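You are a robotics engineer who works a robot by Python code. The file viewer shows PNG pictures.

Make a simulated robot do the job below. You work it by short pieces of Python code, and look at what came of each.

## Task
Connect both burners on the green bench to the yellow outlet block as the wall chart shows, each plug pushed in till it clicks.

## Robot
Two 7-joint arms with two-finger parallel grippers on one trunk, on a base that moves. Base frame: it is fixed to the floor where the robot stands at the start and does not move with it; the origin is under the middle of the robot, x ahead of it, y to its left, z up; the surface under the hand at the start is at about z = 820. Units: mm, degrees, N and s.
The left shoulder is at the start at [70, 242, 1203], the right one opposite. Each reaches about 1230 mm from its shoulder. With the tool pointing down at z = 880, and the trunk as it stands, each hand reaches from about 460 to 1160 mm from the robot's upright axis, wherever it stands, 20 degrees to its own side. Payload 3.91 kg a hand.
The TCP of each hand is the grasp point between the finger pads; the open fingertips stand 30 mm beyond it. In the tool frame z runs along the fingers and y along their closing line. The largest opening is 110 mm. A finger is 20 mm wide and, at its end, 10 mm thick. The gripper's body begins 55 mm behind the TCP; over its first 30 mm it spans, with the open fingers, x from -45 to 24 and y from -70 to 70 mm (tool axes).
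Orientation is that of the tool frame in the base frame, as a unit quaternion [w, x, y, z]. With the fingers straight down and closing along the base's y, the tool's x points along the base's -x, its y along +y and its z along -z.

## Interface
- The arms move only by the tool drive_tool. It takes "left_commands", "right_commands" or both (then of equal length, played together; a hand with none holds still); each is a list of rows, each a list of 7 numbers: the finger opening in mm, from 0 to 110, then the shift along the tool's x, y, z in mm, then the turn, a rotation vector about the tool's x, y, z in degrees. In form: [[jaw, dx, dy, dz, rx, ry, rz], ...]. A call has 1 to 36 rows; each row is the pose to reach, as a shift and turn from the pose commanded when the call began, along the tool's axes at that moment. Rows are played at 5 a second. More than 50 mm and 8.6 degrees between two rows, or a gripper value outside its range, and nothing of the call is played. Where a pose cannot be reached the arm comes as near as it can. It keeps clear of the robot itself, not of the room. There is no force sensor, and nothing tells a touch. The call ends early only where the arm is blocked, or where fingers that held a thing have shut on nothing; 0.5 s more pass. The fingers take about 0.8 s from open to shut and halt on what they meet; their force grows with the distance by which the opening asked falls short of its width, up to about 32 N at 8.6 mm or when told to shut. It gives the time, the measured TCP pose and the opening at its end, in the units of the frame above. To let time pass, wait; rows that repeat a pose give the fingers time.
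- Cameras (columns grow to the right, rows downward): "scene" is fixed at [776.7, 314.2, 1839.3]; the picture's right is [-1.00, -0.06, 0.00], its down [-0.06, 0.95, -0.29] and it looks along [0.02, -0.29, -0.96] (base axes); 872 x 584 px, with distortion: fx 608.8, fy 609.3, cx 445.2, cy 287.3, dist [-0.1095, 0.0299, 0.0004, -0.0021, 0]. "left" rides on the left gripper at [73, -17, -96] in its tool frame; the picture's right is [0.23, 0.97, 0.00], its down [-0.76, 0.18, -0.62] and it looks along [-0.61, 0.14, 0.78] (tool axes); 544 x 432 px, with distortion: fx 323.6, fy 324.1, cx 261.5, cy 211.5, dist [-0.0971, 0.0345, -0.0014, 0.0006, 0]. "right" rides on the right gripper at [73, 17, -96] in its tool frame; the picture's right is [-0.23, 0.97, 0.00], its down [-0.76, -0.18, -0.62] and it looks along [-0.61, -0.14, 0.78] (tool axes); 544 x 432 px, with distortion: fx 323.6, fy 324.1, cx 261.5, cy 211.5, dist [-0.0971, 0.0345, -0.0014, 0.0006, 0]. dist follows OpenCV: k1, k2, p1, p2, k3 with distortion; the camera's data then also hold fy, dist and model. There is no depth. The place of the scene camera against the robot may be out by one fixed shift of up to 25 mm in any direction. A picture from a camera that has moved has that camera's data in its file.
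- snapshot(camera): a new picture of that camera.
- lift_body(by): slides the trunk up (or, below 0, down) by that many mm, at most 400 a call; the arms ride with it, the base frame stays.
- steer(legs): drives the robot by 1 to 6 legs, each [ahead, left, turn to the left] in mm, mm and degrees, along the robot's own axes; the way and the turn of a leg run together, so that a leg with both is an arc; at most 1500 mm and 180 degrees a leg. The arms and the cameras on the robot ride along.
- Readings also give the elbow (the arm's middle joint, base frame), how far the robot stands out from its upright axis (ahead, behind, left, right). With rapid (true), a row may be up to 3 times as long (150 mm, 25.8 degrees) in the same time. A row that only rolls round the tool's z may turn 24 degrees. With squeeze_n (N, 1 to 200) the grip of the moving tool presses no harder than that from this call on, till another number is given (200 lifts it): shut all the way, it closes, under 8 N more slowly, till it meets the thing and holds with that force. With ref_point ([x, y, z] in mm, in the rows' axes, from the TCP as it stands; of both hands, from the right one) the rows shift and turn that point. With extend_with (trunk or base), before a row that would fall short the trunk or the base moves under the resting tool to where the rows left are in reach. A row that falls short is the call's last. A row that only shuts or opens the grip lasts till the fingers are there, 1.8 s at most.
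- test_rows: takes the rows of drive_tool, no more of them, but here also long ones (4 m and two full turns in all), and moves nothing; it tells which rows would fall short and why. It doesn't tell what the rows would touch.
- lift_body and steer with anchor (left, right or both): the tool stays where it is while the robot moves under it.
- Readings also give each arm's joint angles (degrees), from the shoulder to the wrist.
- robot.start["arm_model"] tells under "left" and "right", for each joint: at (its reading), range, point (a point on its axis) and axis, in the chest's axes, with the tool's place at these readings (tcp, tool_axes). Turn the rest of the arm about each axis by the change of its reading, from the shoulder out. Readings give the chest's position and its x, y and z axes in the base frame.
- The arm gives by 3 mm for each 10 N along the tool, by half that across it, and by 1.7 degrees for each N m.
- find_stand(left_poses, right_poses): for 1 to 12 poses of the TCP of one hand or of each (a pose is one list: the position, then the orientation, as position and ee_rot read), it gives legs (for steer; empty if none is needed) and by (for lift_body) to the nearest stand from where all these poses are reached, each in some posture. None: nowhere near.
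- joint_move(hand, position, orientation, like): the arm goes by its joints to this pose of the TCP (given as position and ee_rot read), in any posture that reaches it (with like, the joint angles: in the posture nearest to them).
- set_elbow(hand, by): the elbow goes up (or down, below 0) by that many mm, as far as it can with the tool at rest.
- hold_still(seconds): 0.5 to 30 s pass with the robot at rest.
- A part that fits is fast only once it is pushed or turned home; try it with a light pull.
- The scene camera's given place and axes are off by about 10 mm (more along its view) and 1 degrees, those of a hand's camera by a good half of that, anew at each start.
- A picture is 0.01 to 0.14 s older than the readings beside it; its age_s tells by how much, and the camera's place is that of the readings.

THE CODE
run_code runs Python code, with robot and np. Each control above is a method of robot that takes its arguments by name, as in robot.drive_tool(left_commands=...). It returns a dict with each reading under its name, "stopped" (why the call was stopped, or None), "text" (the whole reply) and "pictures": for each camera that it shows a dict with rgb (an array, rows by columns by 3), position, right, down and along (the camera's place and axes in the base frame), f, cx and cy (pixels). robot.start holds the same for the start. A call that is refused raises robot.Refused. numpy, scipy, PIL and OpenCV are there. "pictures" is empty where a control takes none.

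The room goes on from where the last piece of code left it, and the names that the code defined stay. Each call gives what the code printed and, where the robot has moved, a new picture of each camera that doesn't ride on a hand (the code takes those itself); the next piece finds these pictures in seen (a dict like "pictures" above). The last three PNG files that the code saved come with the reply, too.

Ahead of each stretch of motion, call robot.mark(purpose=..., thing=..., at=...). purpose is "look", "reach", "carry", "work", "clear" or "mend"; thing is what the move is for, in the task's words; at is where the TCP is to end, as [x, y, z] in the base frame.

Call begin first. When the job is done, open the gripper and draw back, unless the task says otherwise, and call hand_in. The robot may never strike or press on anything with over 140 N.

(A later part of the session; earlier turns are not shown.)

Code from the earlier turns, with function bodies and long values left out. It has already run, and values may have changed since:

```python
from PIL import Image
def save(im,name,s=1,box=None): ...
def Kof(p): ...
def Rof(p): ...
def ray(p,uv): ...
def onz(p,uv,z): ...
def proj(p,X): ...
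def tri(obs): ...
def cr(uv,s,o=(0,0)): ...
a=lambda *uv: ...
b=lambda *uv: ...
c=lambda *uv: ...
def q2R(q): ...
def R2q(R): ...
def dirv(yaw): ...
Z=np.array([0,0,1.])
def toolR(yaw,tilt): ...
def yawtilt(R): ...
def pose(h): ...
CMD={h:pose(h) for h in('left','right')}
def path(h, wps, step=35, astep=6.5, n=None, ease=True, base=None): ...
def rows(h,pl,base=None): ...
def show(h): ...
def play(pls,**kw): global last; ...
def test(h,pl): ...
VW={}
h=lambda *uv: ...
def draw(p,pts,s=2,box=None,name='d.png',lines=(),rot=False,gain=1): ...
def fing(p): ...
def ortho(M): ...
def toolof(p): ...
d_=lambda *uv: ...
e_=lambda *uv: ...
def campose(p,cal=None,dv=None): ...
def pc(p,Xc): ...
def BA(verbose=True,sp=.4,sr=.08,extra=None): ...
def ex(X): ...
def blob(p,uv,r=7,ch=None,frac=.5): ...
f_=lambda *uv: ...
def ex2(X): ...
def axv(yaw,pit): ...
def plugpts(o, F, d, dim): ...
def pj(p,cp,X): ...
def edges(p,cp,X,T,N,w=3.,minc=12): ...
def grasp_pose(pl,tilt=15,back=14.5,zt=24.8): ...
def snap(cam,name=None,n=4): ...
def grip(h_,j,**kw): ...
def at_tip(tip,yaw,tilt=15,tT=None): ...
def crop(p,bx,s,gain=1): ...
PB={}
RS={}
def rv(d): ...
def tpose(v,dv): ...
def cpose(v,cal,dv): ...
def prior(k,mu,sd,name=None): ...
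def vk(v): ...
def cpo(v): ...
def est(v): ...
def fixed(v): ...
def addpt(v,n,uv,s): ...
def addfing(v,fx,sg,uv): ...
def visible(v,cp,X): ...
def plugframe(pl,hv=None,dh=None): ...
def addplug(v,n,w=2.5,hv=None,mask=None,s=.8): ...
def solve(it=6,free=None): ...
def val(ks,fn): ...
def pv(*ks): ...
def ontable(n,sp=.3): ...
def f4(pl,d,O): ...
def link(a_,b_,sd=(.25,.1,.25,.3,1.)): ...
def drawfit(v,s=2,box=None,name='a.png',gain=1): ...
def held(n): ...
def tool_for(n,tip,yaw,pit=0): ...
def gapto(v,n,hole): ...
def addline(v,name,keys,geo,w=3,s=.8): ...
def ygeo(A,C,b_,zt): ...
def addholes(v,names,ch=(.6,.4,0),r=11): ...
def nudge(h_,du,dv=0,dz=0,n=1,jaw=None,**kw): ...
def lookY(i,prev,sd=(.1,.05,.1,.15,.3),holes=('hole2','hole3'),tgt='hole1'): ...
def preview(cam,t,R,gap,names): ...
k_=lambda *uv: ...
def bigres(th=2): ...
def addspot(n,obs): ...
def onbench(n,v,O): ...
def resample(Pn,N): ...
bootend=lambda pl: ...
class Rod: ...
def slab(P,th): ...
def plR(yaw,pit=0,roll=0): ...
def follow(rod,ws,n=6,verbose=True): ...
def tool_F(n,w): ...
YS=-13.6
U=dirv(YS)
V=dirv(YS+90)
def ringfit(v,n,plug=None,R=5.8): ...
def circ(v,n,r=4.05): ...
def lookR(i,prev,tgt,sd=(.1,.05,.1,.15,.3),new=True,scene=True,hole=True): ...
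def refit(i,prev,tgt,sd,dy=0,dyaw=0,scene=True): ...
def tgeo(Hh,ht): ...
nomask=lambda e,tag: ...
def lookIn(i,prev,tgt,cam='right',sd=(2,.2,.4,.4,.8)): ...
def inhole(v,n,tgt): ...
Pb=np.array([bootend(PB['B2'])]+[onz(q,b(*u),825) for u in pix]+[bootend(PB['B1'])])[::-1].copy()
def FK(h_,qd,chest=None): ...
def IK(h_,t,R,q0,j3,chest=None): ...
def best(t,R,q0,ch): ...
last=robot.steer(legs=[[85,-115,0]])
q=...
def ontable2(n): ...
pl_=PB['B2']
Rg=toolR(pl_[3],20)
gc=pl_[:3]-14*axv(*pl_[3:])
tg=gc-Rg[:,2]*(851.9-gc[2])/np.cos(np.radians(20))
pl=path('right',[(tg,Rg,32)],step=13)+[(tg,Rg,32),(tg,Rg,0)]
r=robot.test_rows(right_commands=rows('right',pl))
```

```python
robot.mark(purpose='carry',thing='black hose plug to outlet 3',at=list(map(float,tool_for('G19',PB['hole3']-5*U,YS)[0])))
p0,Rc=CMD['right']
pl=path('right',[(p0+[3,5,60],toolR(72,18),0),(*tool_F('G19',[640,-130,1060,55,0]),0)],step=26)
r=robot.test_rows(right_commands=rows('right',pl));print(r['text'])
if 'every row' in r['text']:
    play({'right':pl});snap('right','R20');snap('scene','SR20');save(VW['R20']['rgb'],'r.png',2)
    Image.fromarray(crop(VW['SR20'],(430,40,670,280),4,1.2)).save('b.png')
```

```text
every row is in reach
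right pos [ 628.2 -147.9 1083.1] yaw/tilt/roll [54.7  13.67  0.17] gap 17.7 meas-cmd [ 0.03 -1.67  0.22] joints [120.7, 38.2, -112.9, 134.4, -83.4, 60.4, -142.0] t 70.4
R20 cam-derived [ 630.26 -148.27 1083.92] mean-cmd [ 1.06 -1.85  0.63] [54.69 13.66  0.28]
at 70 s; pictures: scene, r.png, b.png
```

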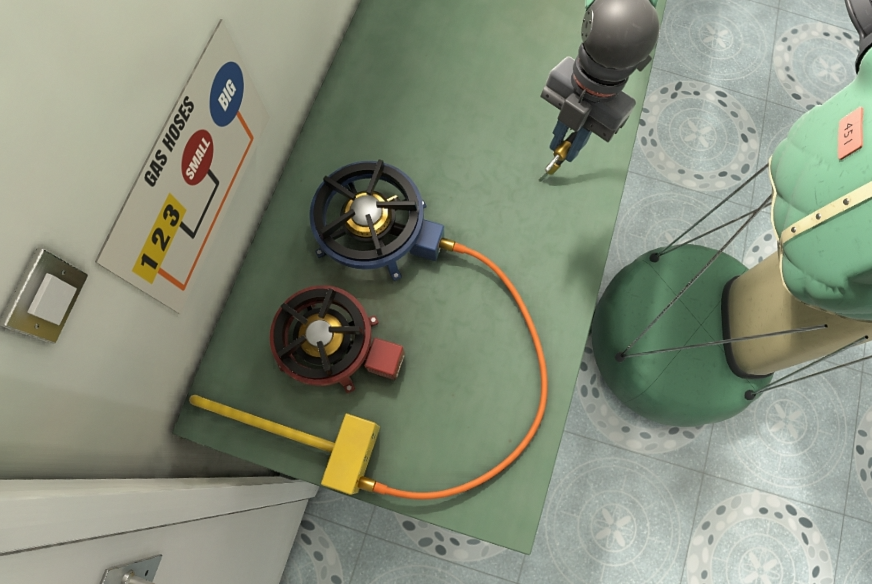

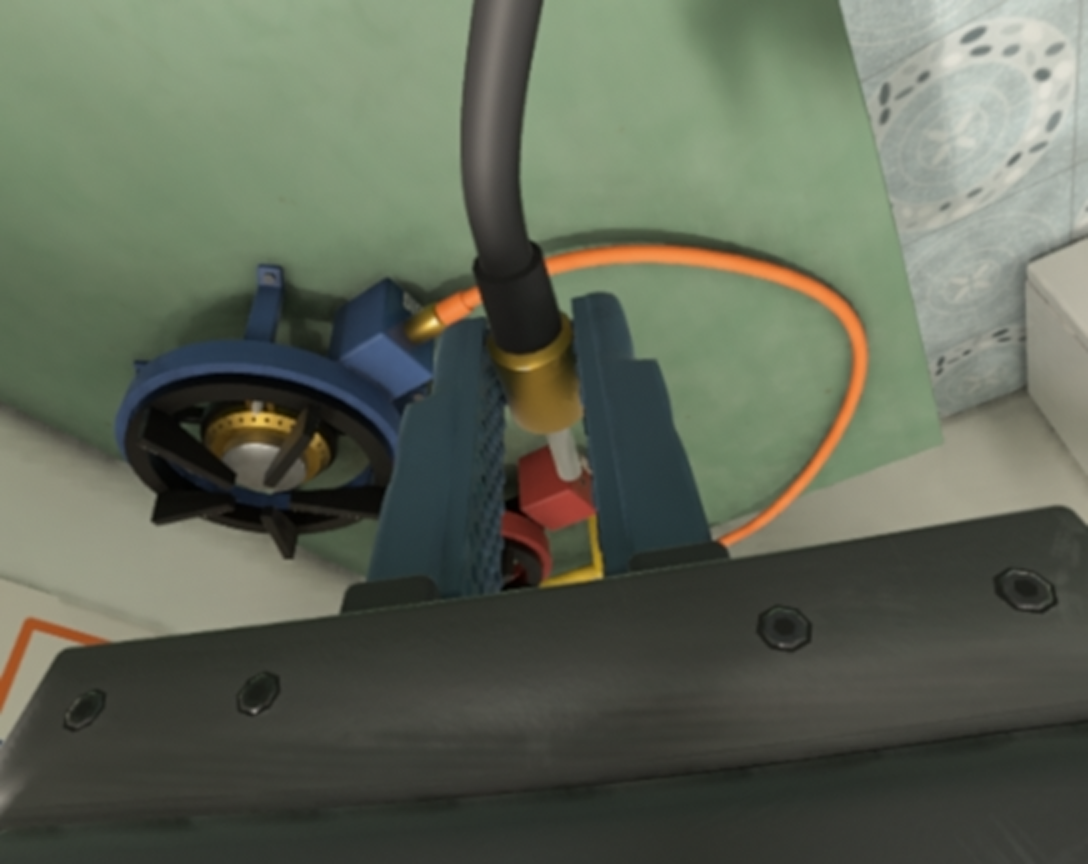

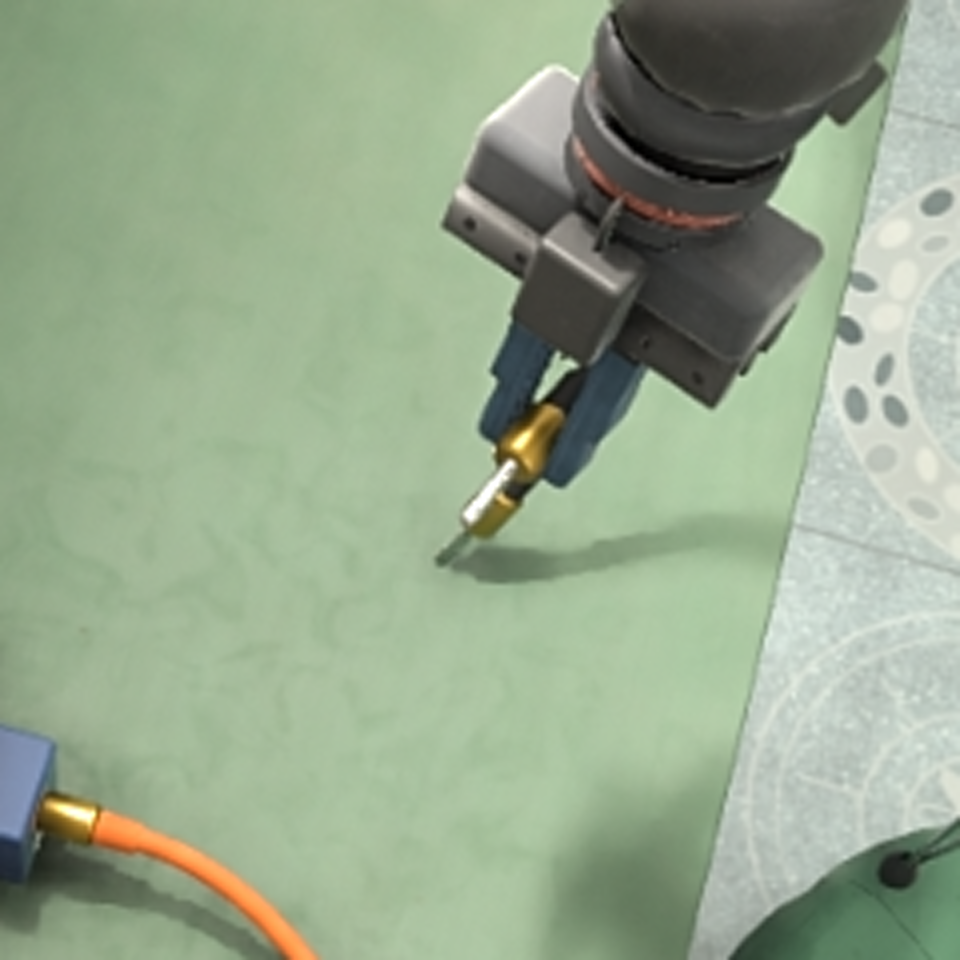

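```python
print('free tip',onz(fixed('SR20'),cr((440,563),4,(430,40)),822))
Pb2=Pb[::-1].copy()
for me in(300,450,700,1000):
    rb_=Rod(Pb2,73.1,73.3,N=14,Lg=165,mend=me);p=rb_.solve((np.zeros(3),np.eye(3)),None,False,it=300);a_=(p[-1]-p[-2])/44;print(me,'F',p[-1],'tip',p[-1]+30*a_,'minx',p[:,0].min())
H3=PB['hole3'];Fh=H3+25*U-65*V;Fh[2]=1150
pl=path('right',[(*tool_F('G19',[660,-105,1150,50,0]),0),(*tool_F('G19',[755,110,1165,12,0]),0),(*tool_F('G19',[*Fh,YS,0]),0)],step=24);print(len(pl),Fh)
r=robot.test_rows(right_commands=rows('right',pl+[(*tool_for('G19',H3-25*U,YS),0),(*tool_for('G19',H3+37*U,YS),0)]));print(r['text'])
```

```text
free tip [ 633.1 -213.4  822. ]
300 F [ -60.51   -7.68 -193.68] tip [ -43.68   -5.81 -218.45] minx -174.60674744293527
450 F [ -82.94  -41.34 -219.29] tip [ -71.23  -46.59 -246.41] minx -171.95179954221467
700 F [ -97.07  -31.98 -254.64] tip [ -90.23  -37.48 -283.33] minx -162.28903136661134
1000 F [-101.69  -19.44 -281.86] tip [ -98.28  -23.86 -311.34] minx -146.05738996404116
27 [ 897.76  198.79 1150.  ]
every row is in reach
at 70 s; pictures: scene
```

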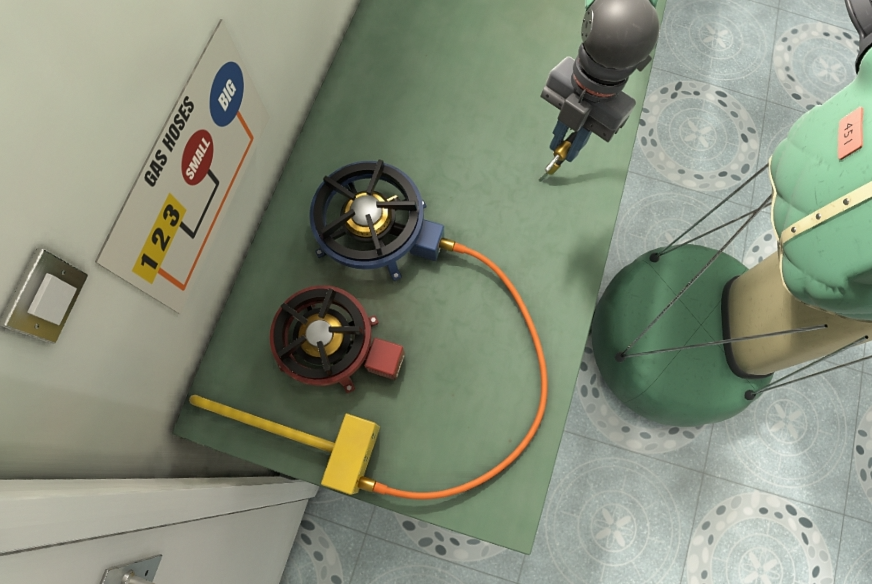

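```python
Fh=H3+22*U-35*V;Fh[2]=1110
pl=path('right',[(*tool_F('G19',[660,-100,1135,50,0]),0),(*tool_F('G19',[765,140,1145,10,0]),0),(*tool_F('G19',[*Fh,YS,0]),0)],step=22);print(len(pl),Fh)
r=robot.test_rows(right_commands=rows('right',pl+[(*tool_for('G19',H3-25*U,YS),0),(*tool_for('G19',H3+37*U,YS),0)]));print(r['text'])
if 'every row' in r['text']:
    play({'right':pl});snap('right','R21');snap('scene','SR21');save(VW['R21']['rgb'],'r.png',2);snap('left','L21');save(VW['L21']['rgb'],'l.png',1.5)
    Image.fromarray(crop(VW['SR21'],(300,300,570,540),4,1.2)).save('b.png')
```

```text
30 [ 901.9   228.65 1110.  ]
every row is in reach
right pos [ 881.8  231.  1134.4] yaw/tilt/roll [-13.74  13.28   0.21] gap 17.7 meas-cmd [-0.67 -2.74  1.52] joints [117.8, -11.8, -114.4, 68.2, -66.4, 73.5, -93.4] t 77.0
R21 cam-derived [ 883.54  230.69 1133.83] mean-cmd [ 0.2  -2.89  1.24] [-13.66  13.23   0.2 ]
L21 cam-derived [ 818.59  563.27 1002.49] mean-cmd [ 0.3   0.83 -1.01] [ 9.7  15.13  0.35]
at 82 s; pictures: scene, r.png, l.png, b.png
```

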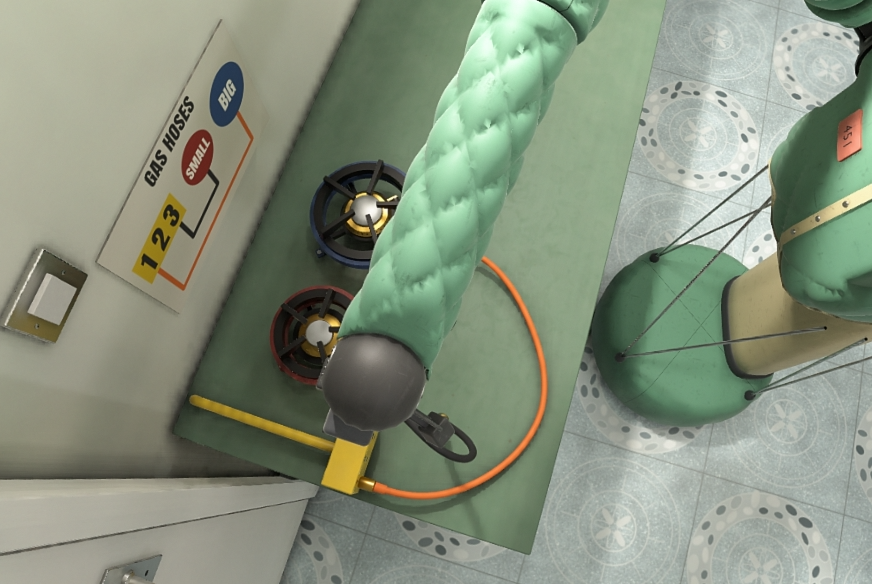

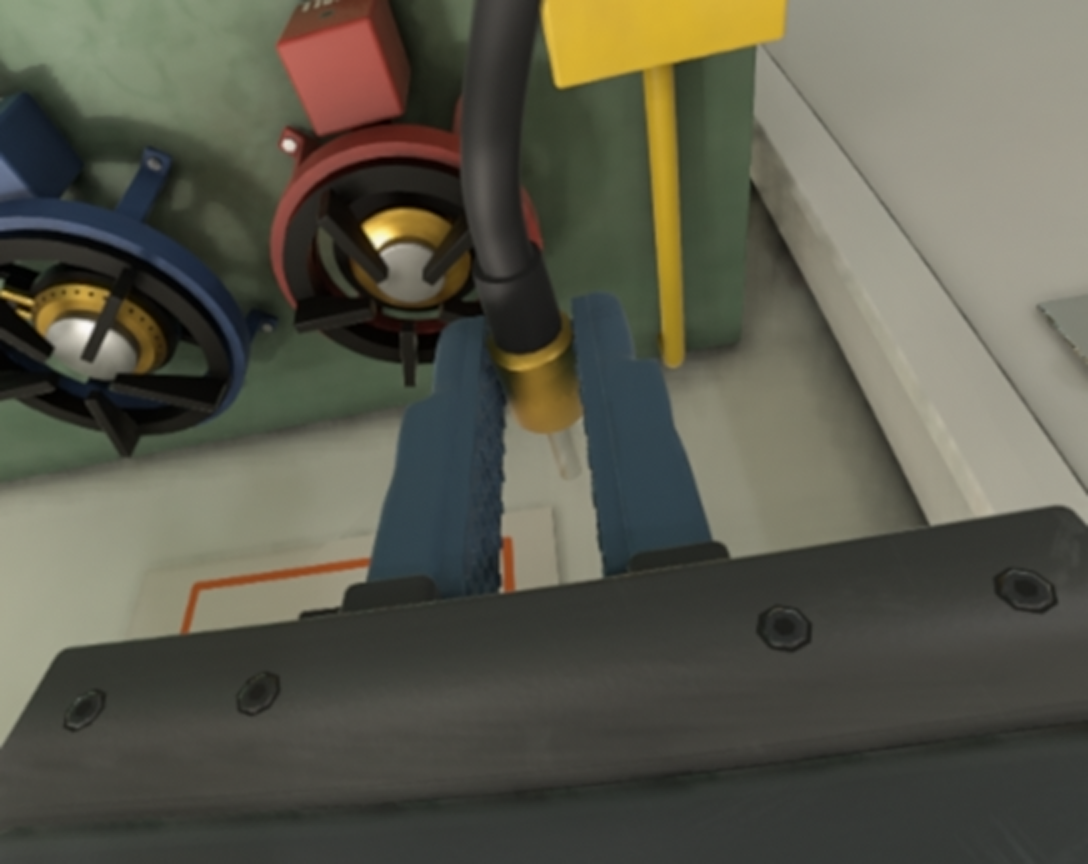

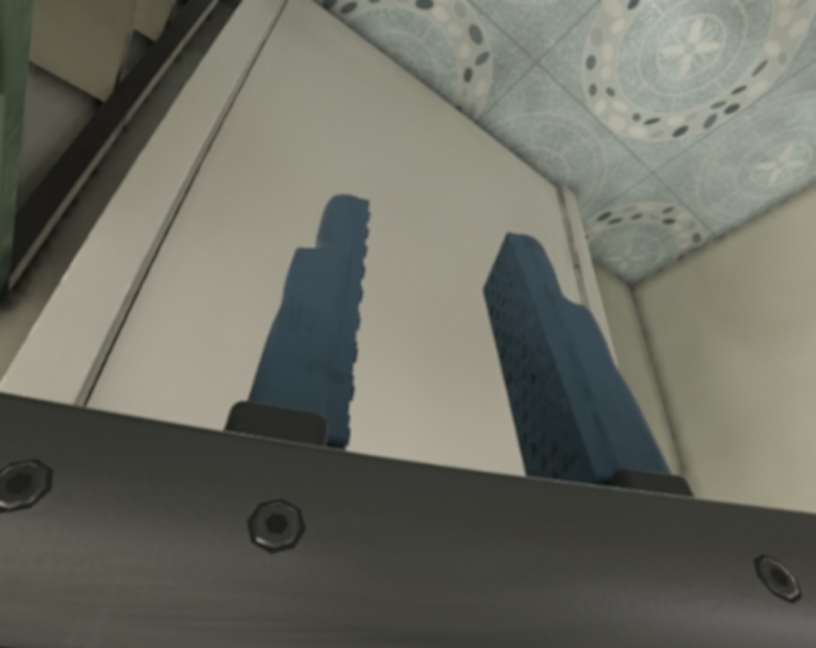

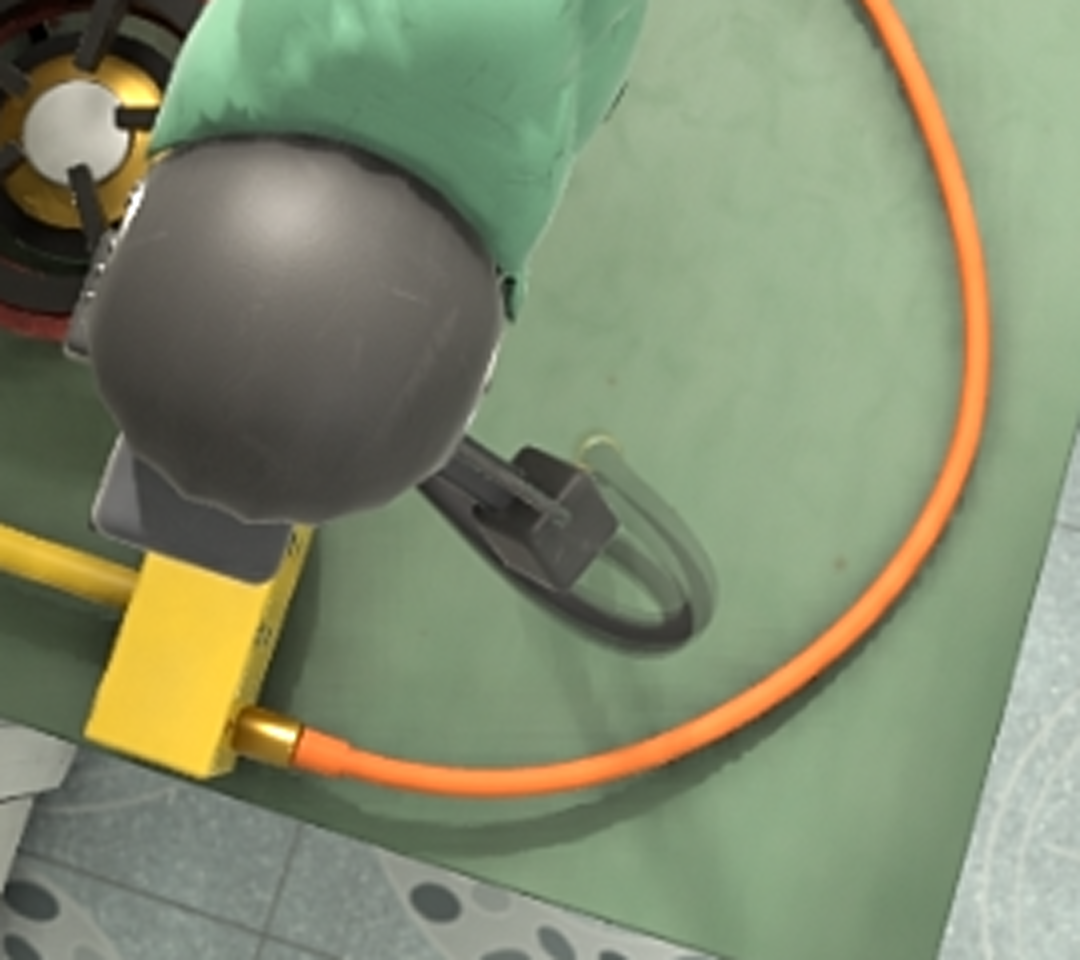

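```python
ims=[]
for i in range(8):
    p=robot.snapshot(camera='scene')['pictures']['scene'];p['f32']=p['rgb'].astype(np.float32);ims.append(crop(p,(370,360,500,490),3,1.2))
Image.fromarray(np.vstack([np.hstack(ims[:4]),np.hstack(ims[4:])])).save('a.png')
```

```text
at 82 s; pictures: a.png
```

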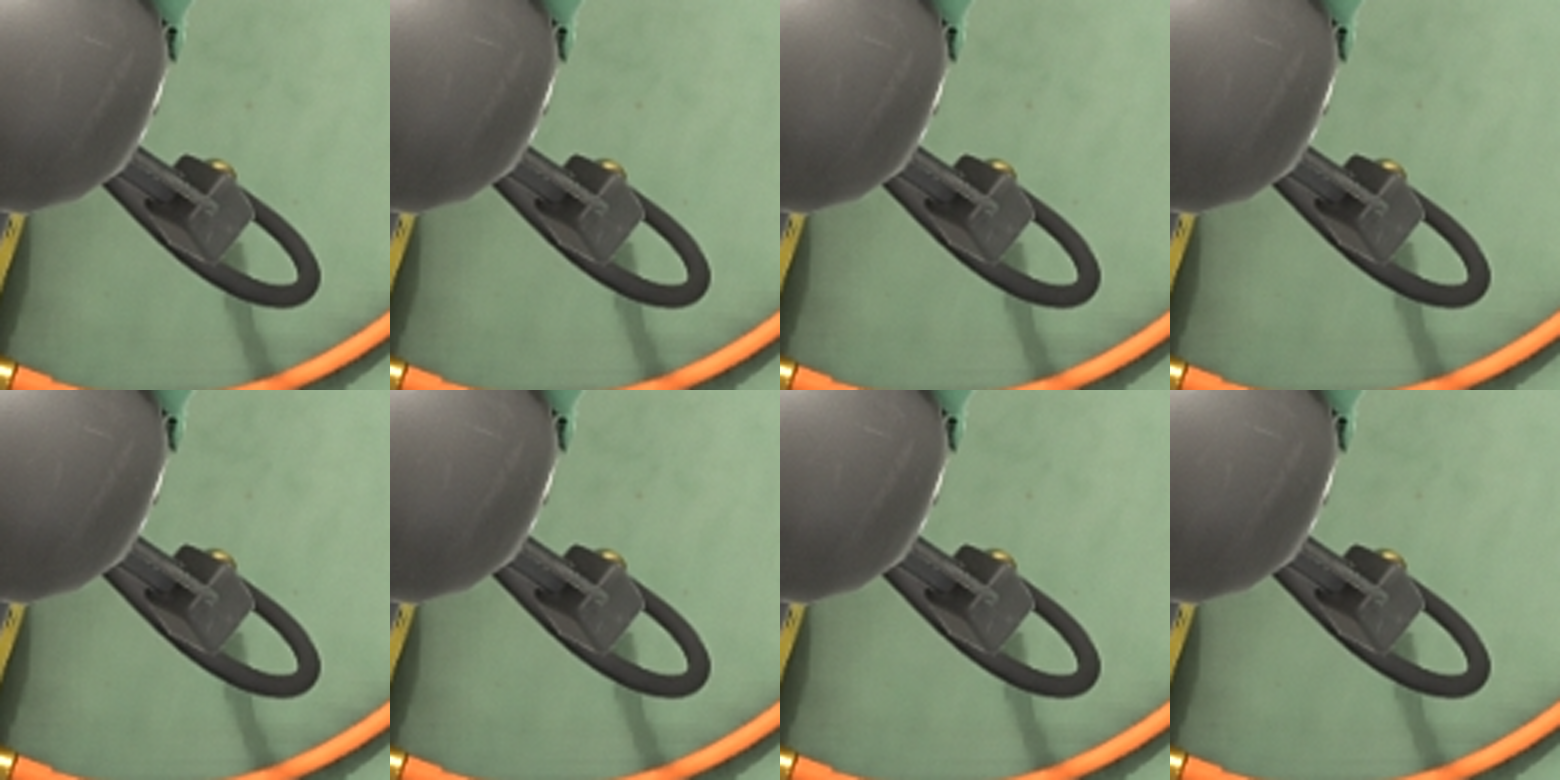

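```python
q=fixed('SR21');print([( (onz(q,(441,419),z)-H3)@U,(onz(q,(441,419),z)-H3)@V) for z in(870,900)])
W=lambda u,v,z,pit=0,yaw=YS:[*(H3+u*U+v*V)[:2],z,yaw,pit]
pl=path('right',[(*tool_F('G19',w),0) for w in(W(42,-70,1128,5),W(62,-100,1118,10),W(55,-100,1075,10),W(5,-65,985,3))],step=16);print(len(pl))
r=robot.test_rows(right_commands=rows('right',pl));print(r['text'])
if 'every row' in r['text']:
    play({'right':pl});snap('right','R22');snap('scene','SR22');save(VW['R22']['rgb'],'r.png',2)
    Image.fromarray(crop(VW['SR22'],(300,300,570,540),4,1.2)).save('b.png')
```

```text
[(np.float64(-93.36349038862268), np.float64(-56.96539959829902)), (np.float64(-94.4046115552856), np.float64(-54.87128069940358))]
18
every row is in reach
right pos [ 858.7  207.4 1009.3] yaw/tilt/roll [-14.02  16.08   0.12] gap 17.7 meas-cmd [ 0.94 -1.45  2.5 ] joints [114.4, -11.6, -121.1, 77.4, -73.6, 63.9, -83.6] t 86.3
R22 cam-derived [ 860.45  207.14 1010.14] mean-cmd [ 1.82 -1.58  2.92] [-14.06  16.14   0.12]
at 86 s; pictures: scene, r.png, b.png
```

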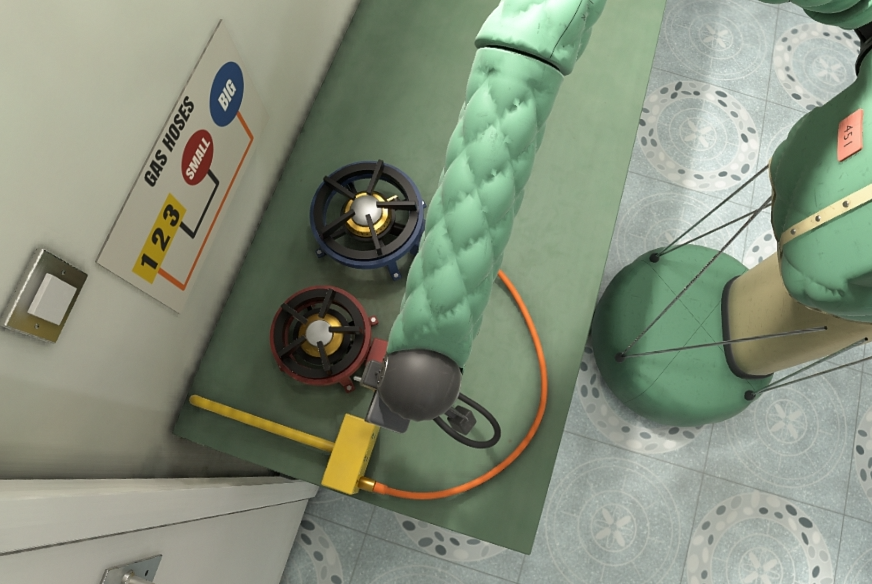

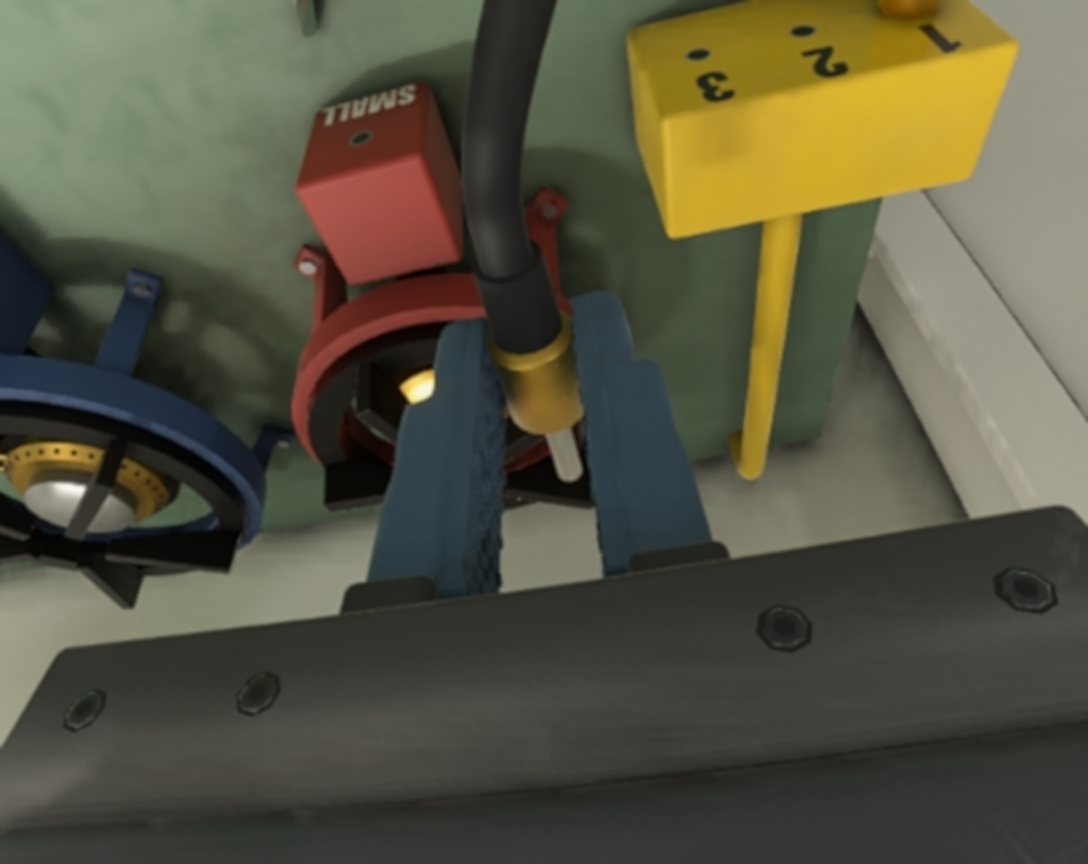

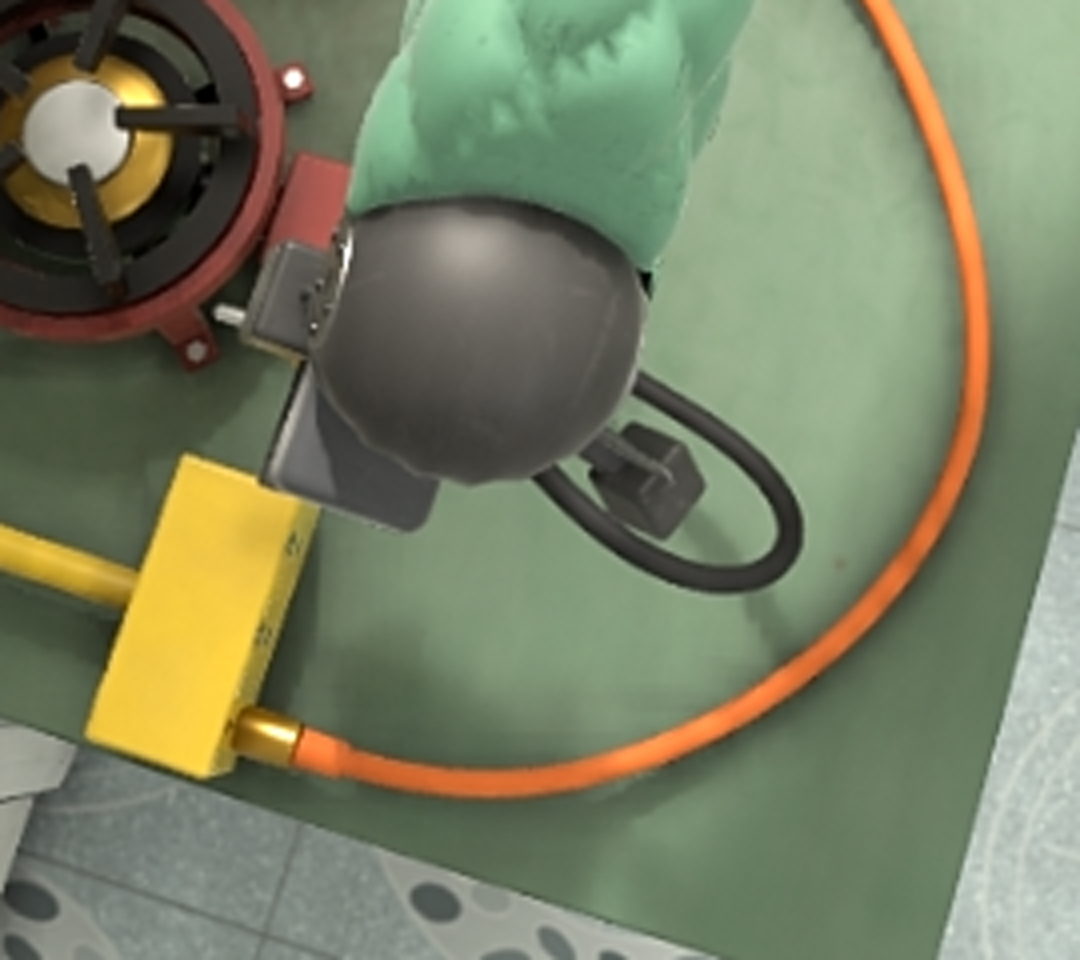

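```python
addholes('R22',['hole2','hole3'],r=8);addholes('R22',['holeR'],ch=(1,0,0),r=8)
PB['G22']=PB['G19'].copy();link('G19','G22',(.25,.3,.25,2,1.))
for w in(3,1.5): addplug('R22','G22',w,'R22');solve()
pv('dR22','holeR','G22','hole3');H3=PB['hole3']
e0=est('R22');CMD['right']=((e0[0]+CMD['right'][0])/2,e0[1])
pl=path('right',[(*tool_F('G22',W(-45,-22,915)),0),(*tool_F('G22',W(-57,-4,872)),0),(*tool_for('G22',H3-23*U+2*Z,YS),0)],step=20);print(len(pl))
r=robot.test_rows(right_commands=rows('right',pl+[(*tool_for('G22',H3+37*U,YS),0)]));print(r['text'])
if 'every row' in r['text']:
    play({'right':pl});lookR(23,22,'hole3',(.25,.3,.25,2,1.),scene=False);save(VW['R23']['rgb'],'r.png',2)
```

```text
R22 hole2 [399.85  13.51] [400.93  15.14] [ 4.59 11.03]
R22 hole3 [347.68  25.27] [348.7   26.85] [ 4.73 10.62]
R22 holeR [180.27  67.68] [179.94  68.57] [3.81 8.51]
cost 861.6 m 3237
cost 855.7 m 3236
dR22 [-0.6  -0.1  -0.8  -0.02  0.03  0.02] [0.33 0.27 0.41 0.06 0.06 0.06]
holeR [859.45 147.77 855.02] [0.34 0.27 0.58]
G22 [-14.64  -0.28  27.1    0.58 -12.61] [0.49 0.16 0.72 0.18 0.37]
hole3 [888.89 267.89 854.35] [0.27 0.2  0.47]
11
every row is in reach
right pos [818.2 284.7 880.1] yaw/tilt/roll [-14.23  12.62  -0.05] gap 17.7 meas-cmd [ 0.15 -0.82  0.49] joints [98.4, -17.3, -116.0, 69.1, -85.1, 68.1, -79.6] t 89.1
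R23 cam-derived [820.74 285.18 879.18] mean-cmd [ 1.42 -0.58  0.04] [-14.18  12.53  -0.01]
cost 875.7 m 3300
ring R23 hole3 [0.91 0.44] [292.37 253.18] npx 176 rms 2.9
cost 877.9 m 3302
G23 [-14.82  -0.22  27.55   0.67 -12.78] [0.48 0.16 0.71 0.17 0.37]
est-cmd [ 1.05 -1.24 -0.2 ]
tip-hole (in,left,up,yaw,pitch) [-21.48  -0.97   1.23   0.06  -0.25] [0.75 0.19 0.53 0.17 0.37]
at 89 s; pictures: scene, a.png, r.png
```

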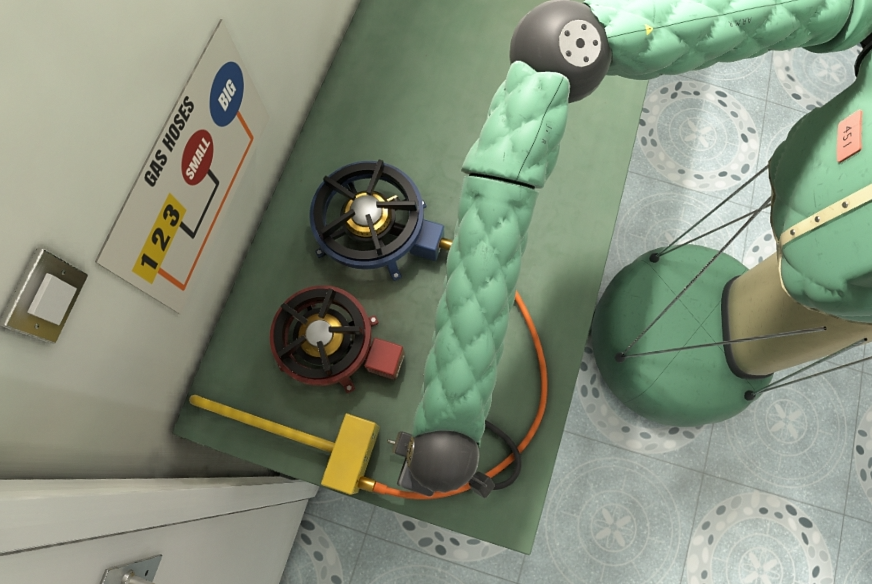

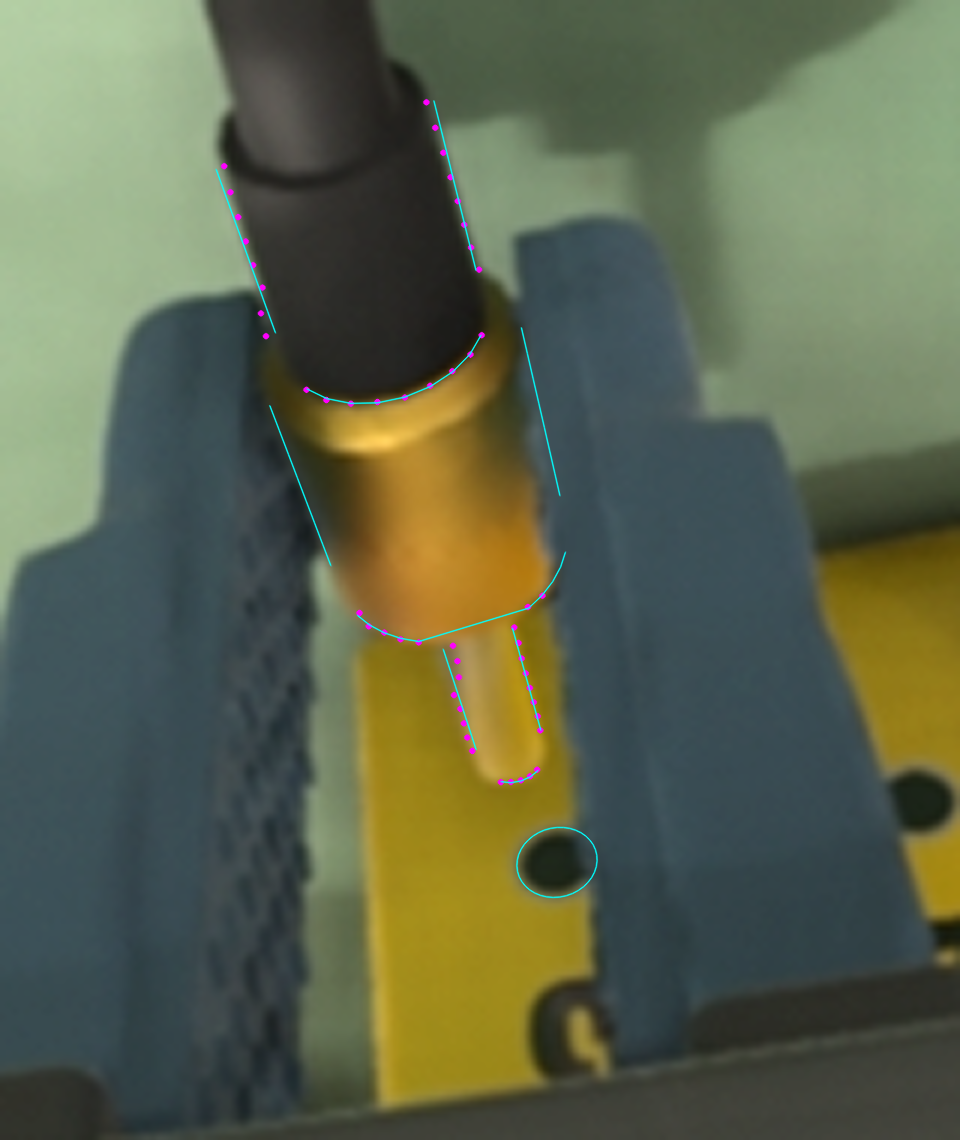

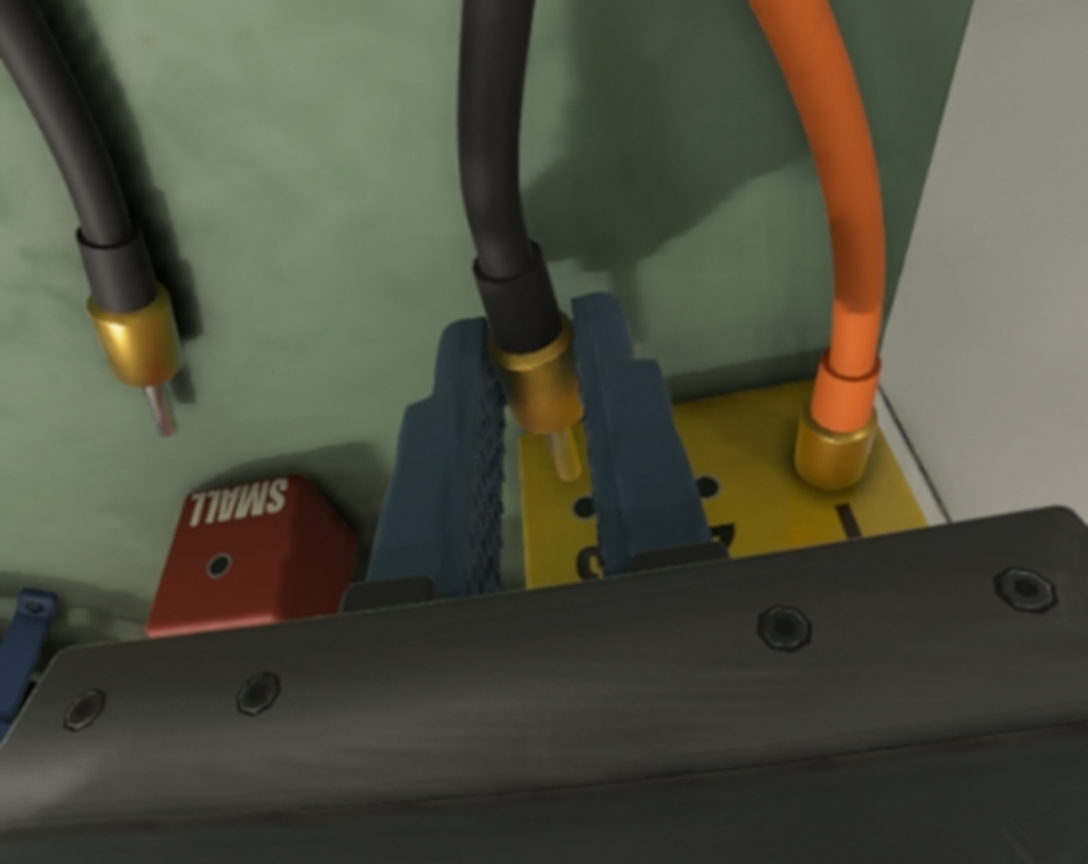

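```python
for n in('holeR','hole2'): addpt('R23',n,ringfit('R23',n),.25)
solve();g=gapto('R23','G23','hole3');pv('holeR')
robot.mark(purpose='work',thing='push the black hose plug into outlet 3',at=list(map(float,tool_for('G23',H3+29*U,YS)[0])))
nudge('right',-g[0]-3.5,-g[1],-g[2],n=3)
snap('right','R24');snap('scene','SR24')
for n in('holeR','hole2'): addpt('R24',n,ringfit('R24',n),.25)
solve();lookR(24,23,'hole3',new=False,scene=False)
```

```text
ring R23 holeR [ 0.09 -0.49] [109.01 282.26] npx 177 rms 4.4
numpy/_core/_methods.py:222: RuntimeWarning: Degrees of freedom <= 0 for slice
  ret = _var(a, axis=axis, dtype=dtype, out=out, ddof=ddof,
numpy/_core/_methods.py:180: RuntimeWarning: invalid value encountered in divide
  arrmean = um.true_divide(arrmean, div, out=arrmean,
numpy/_core/_methods.py:214: RuntimeWarning: invalid value encountered in scalar divide
  ret = ret.dtype.type(ret / rcount)
ring R23 hole2 [-2.5 -2.5] [347.35 240.14] npx 0 rms nan
cost 909.3 m 3306
tip-hole (in,left,up,yaw,pitch) [-21.75  -0.73   1.74   0.05  -0.22] [0.67 0.23 0.5  0.17 0.37]
holeR [859.54 147.81 854.87] [0.31 0.27 0.53]
right pos [836.  279.7 879.8] yaw/tilt/roll [-14.23  12.62  -0.05] gap 17.7 meas-cmd [ 0.04 -2.23  1.93] joints [97.7, -17.2, -115.9, 66.9, -84.9, 68.3, -81.8] t 90.7
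R24 cam-derived [837.9  280.22 879.69] mean-cmd [ 0.99 -1.98  1.88] [-14.22  12.6    0.02]
ring R24 holeR [-0.66  0.31] [ 91.25 269.67] npx 195 rms 4.2
ring R24 hole2 [-0.23  0.62] [351.95 225.05] npx 46 rms 1.5
cost 911.5 m 3316
cost 926.3 m 3374
ring R24 hole3 [-0.37  0.14] [286.32 236.75] npx 106 rms 4.3
cost 928.7 m 3376
G24 [-15.01  -0.26  27.68   0.5  -12.5 ] [0.45 0.15 0.68 0.14 0.33]
est-cmd [ 1.21 -1.65  1.29]
tip-hole (in,left,up,yaw,pitch) [-2.74 -0.68  1.02 -0.11  0.1 ] [0.6  0.16 0.44 0.15 0.33]
at 91 s; pictures: scene, a.png
```

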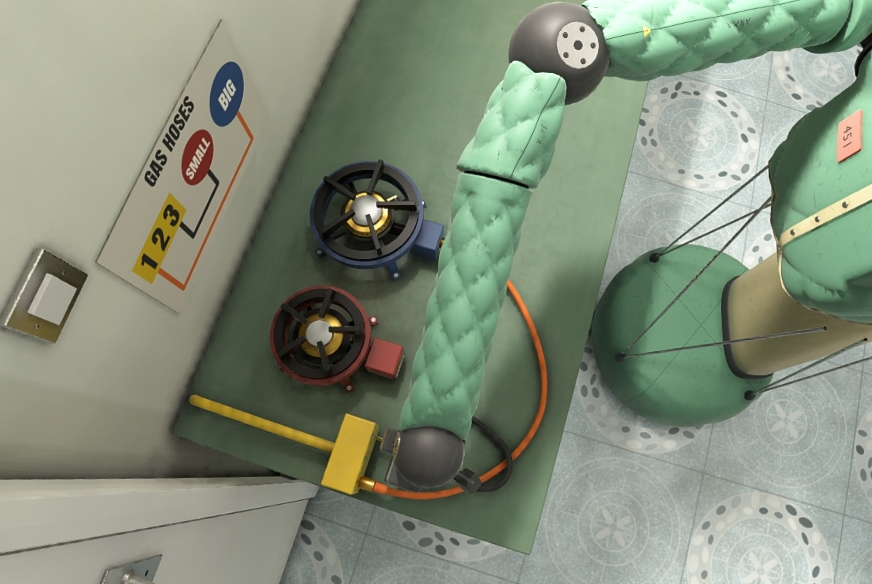

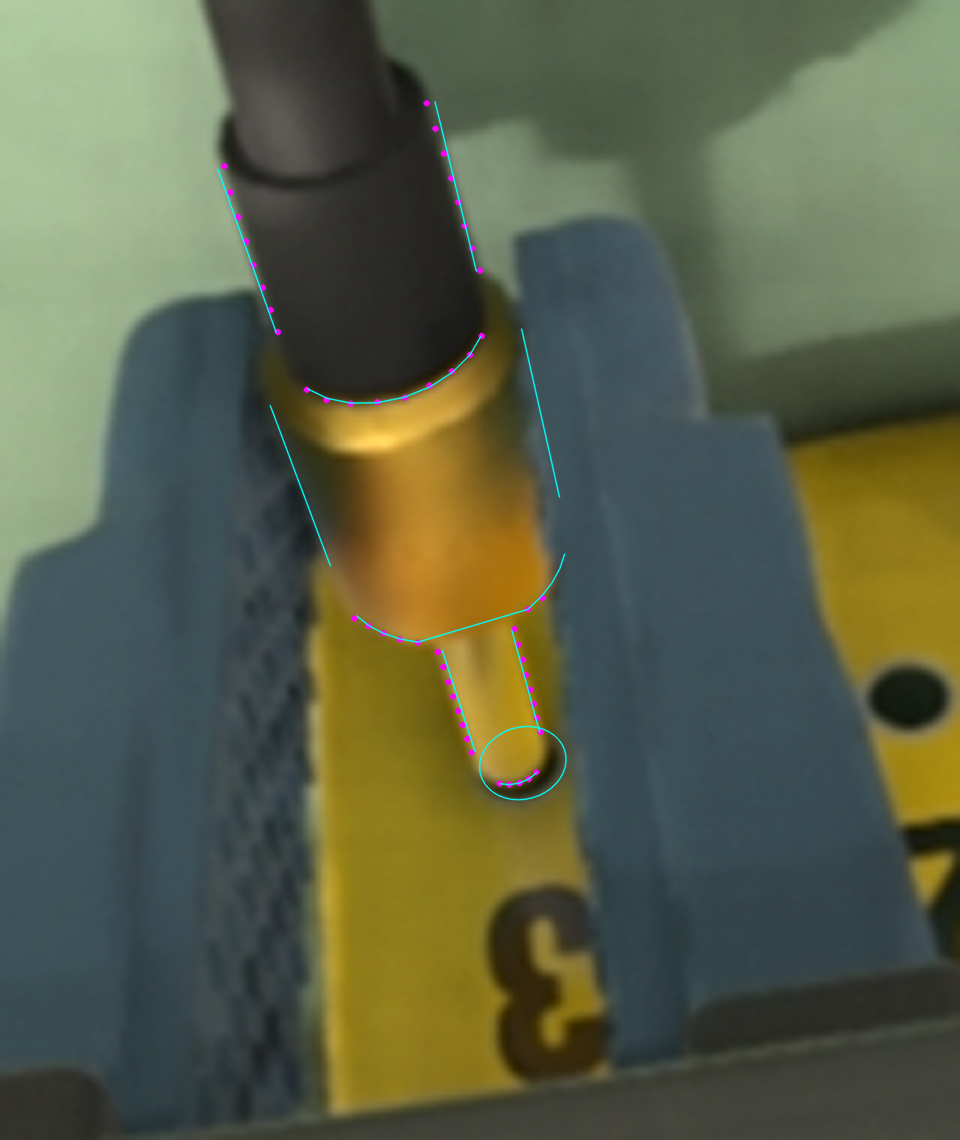

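```python
del RS['pt','R23','hole2'];addholes('R24',['hole2'],r=8);solve();g=gapto('R24','G24','hole3')
p0,Rc=CMD['right'];c_=-g[1]*V*1.15-g[2]*Z
play({'right':[(p0+c_+.8*U,Rc,0),(p0+c_+2*U,Rc,0),(p0+c_+5*U,Rc,0),(p0+c_+9*U,Rc,0)]})
def lookIn3(i,prev,sd=(2,.2,.4,.4,.8)):
    v='R%d'%i;n='G%d'%i;snap('right',v);snap('scene','S'+v)
    PB[n]=PB['G%d'%prev].copy();link('G%d'%prev,n,sd)
    addpt(v,'holeR',ringfit(v,'holeR'),.25);addholes(v,['hole2'],r=9)
    for w in(4,2): addplug(v,n,w,v,nomask);solve()
    pv(n);print('est-cmd',est(v)[0]-CMD['right'][0]);save(VW[v]['rgb'],'r.png',2.5,(0,0,544,330));return gapto(v,n,'hole3')
lookIn3(25,24)
```

```text
R24 hole2 [351.64 225.09] [350.89 225.89] [10.03 12.94]
cost 898.8 m 3374
tip-hole (in,left,up,yaw,pitch) [-3.24 -0.39  1.25 -0.09  0.11] [0.59 0.14 0.43 0.15 0.33]
right pos [843.7 279.  877.7] yaw/tilt/roll [-14.23  12.51  -0.06] gap 17.4 meas-cmd [-1.12 -1.26  1.09] joints [97.3, -17.1, -116.0, 65.9, -84.8, 68.3, -82.8] t 91.8
R25 cam-derived [844.53 278.95 877.48] mean-cmd [-0.7  -1.28  0.98] [-14.19  12.48  -0.03]
ring R25 holeR [-0.08 -0.04] [ 82.81 266.43] npx 202 rms 4.6
R25 hole2 [351.52 220.1 ] [350.89 220.65] [10.63 13.92]
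cost 909.9 m 3421
cost 910.0 m 3421
G25 [-15.28  -0.25  27.88   0.55 -12.08] [0.51 0.22 0.73 0.31 0.59]
est-cmd [-0.89 -0.95  0.98]
tip-hole (in,left,up,yaw,pitch) [ 4.33  0.   -0.56 -0.03  0.39] [0.65 0.33 0.59 0.31 0.59]
at 92 s; pictures: scene, r.png
```

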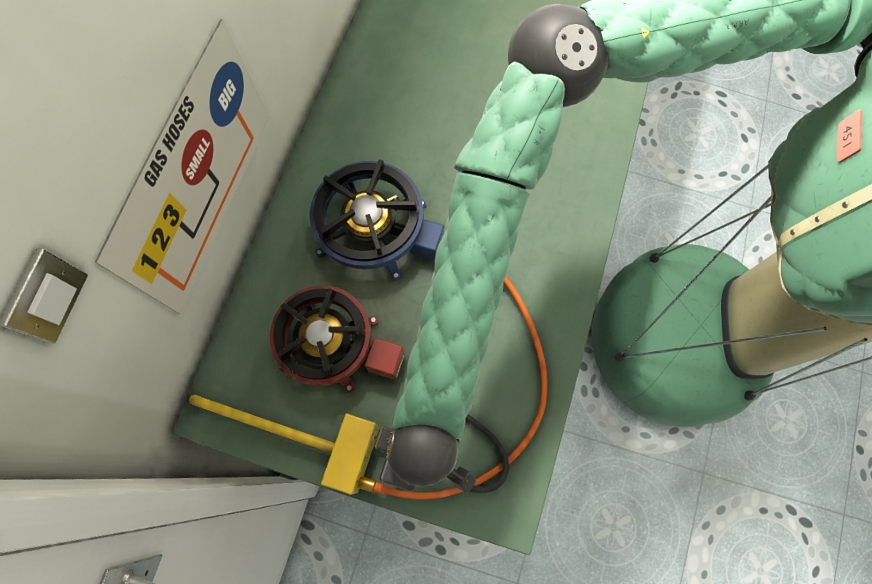

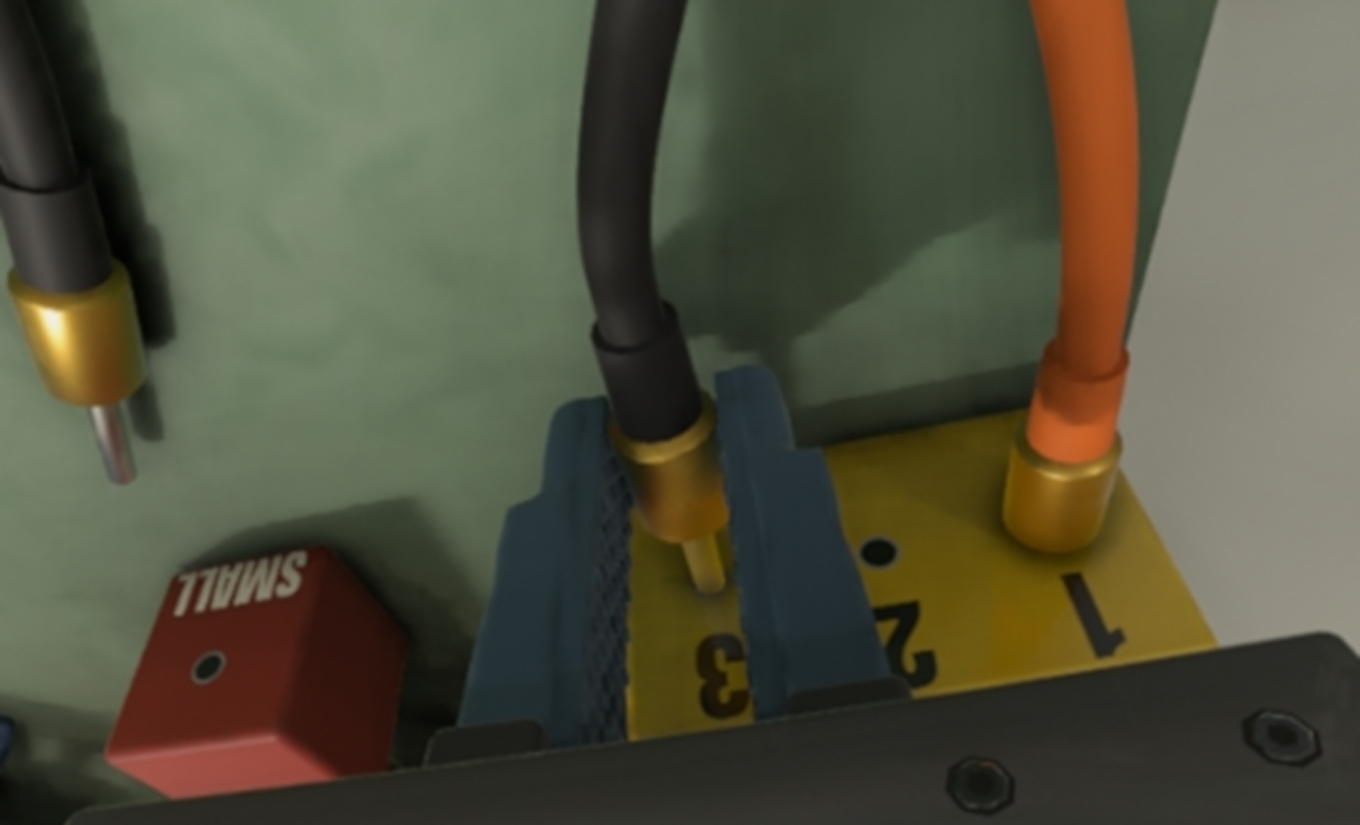

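```python
Image.fromarray(np.hstack([crop(VW[v],(250,195,315,270),10,1.8) for v in('R24','R25')])).save('a.png')
```

```text
at 92 s; pictures: a.png
```

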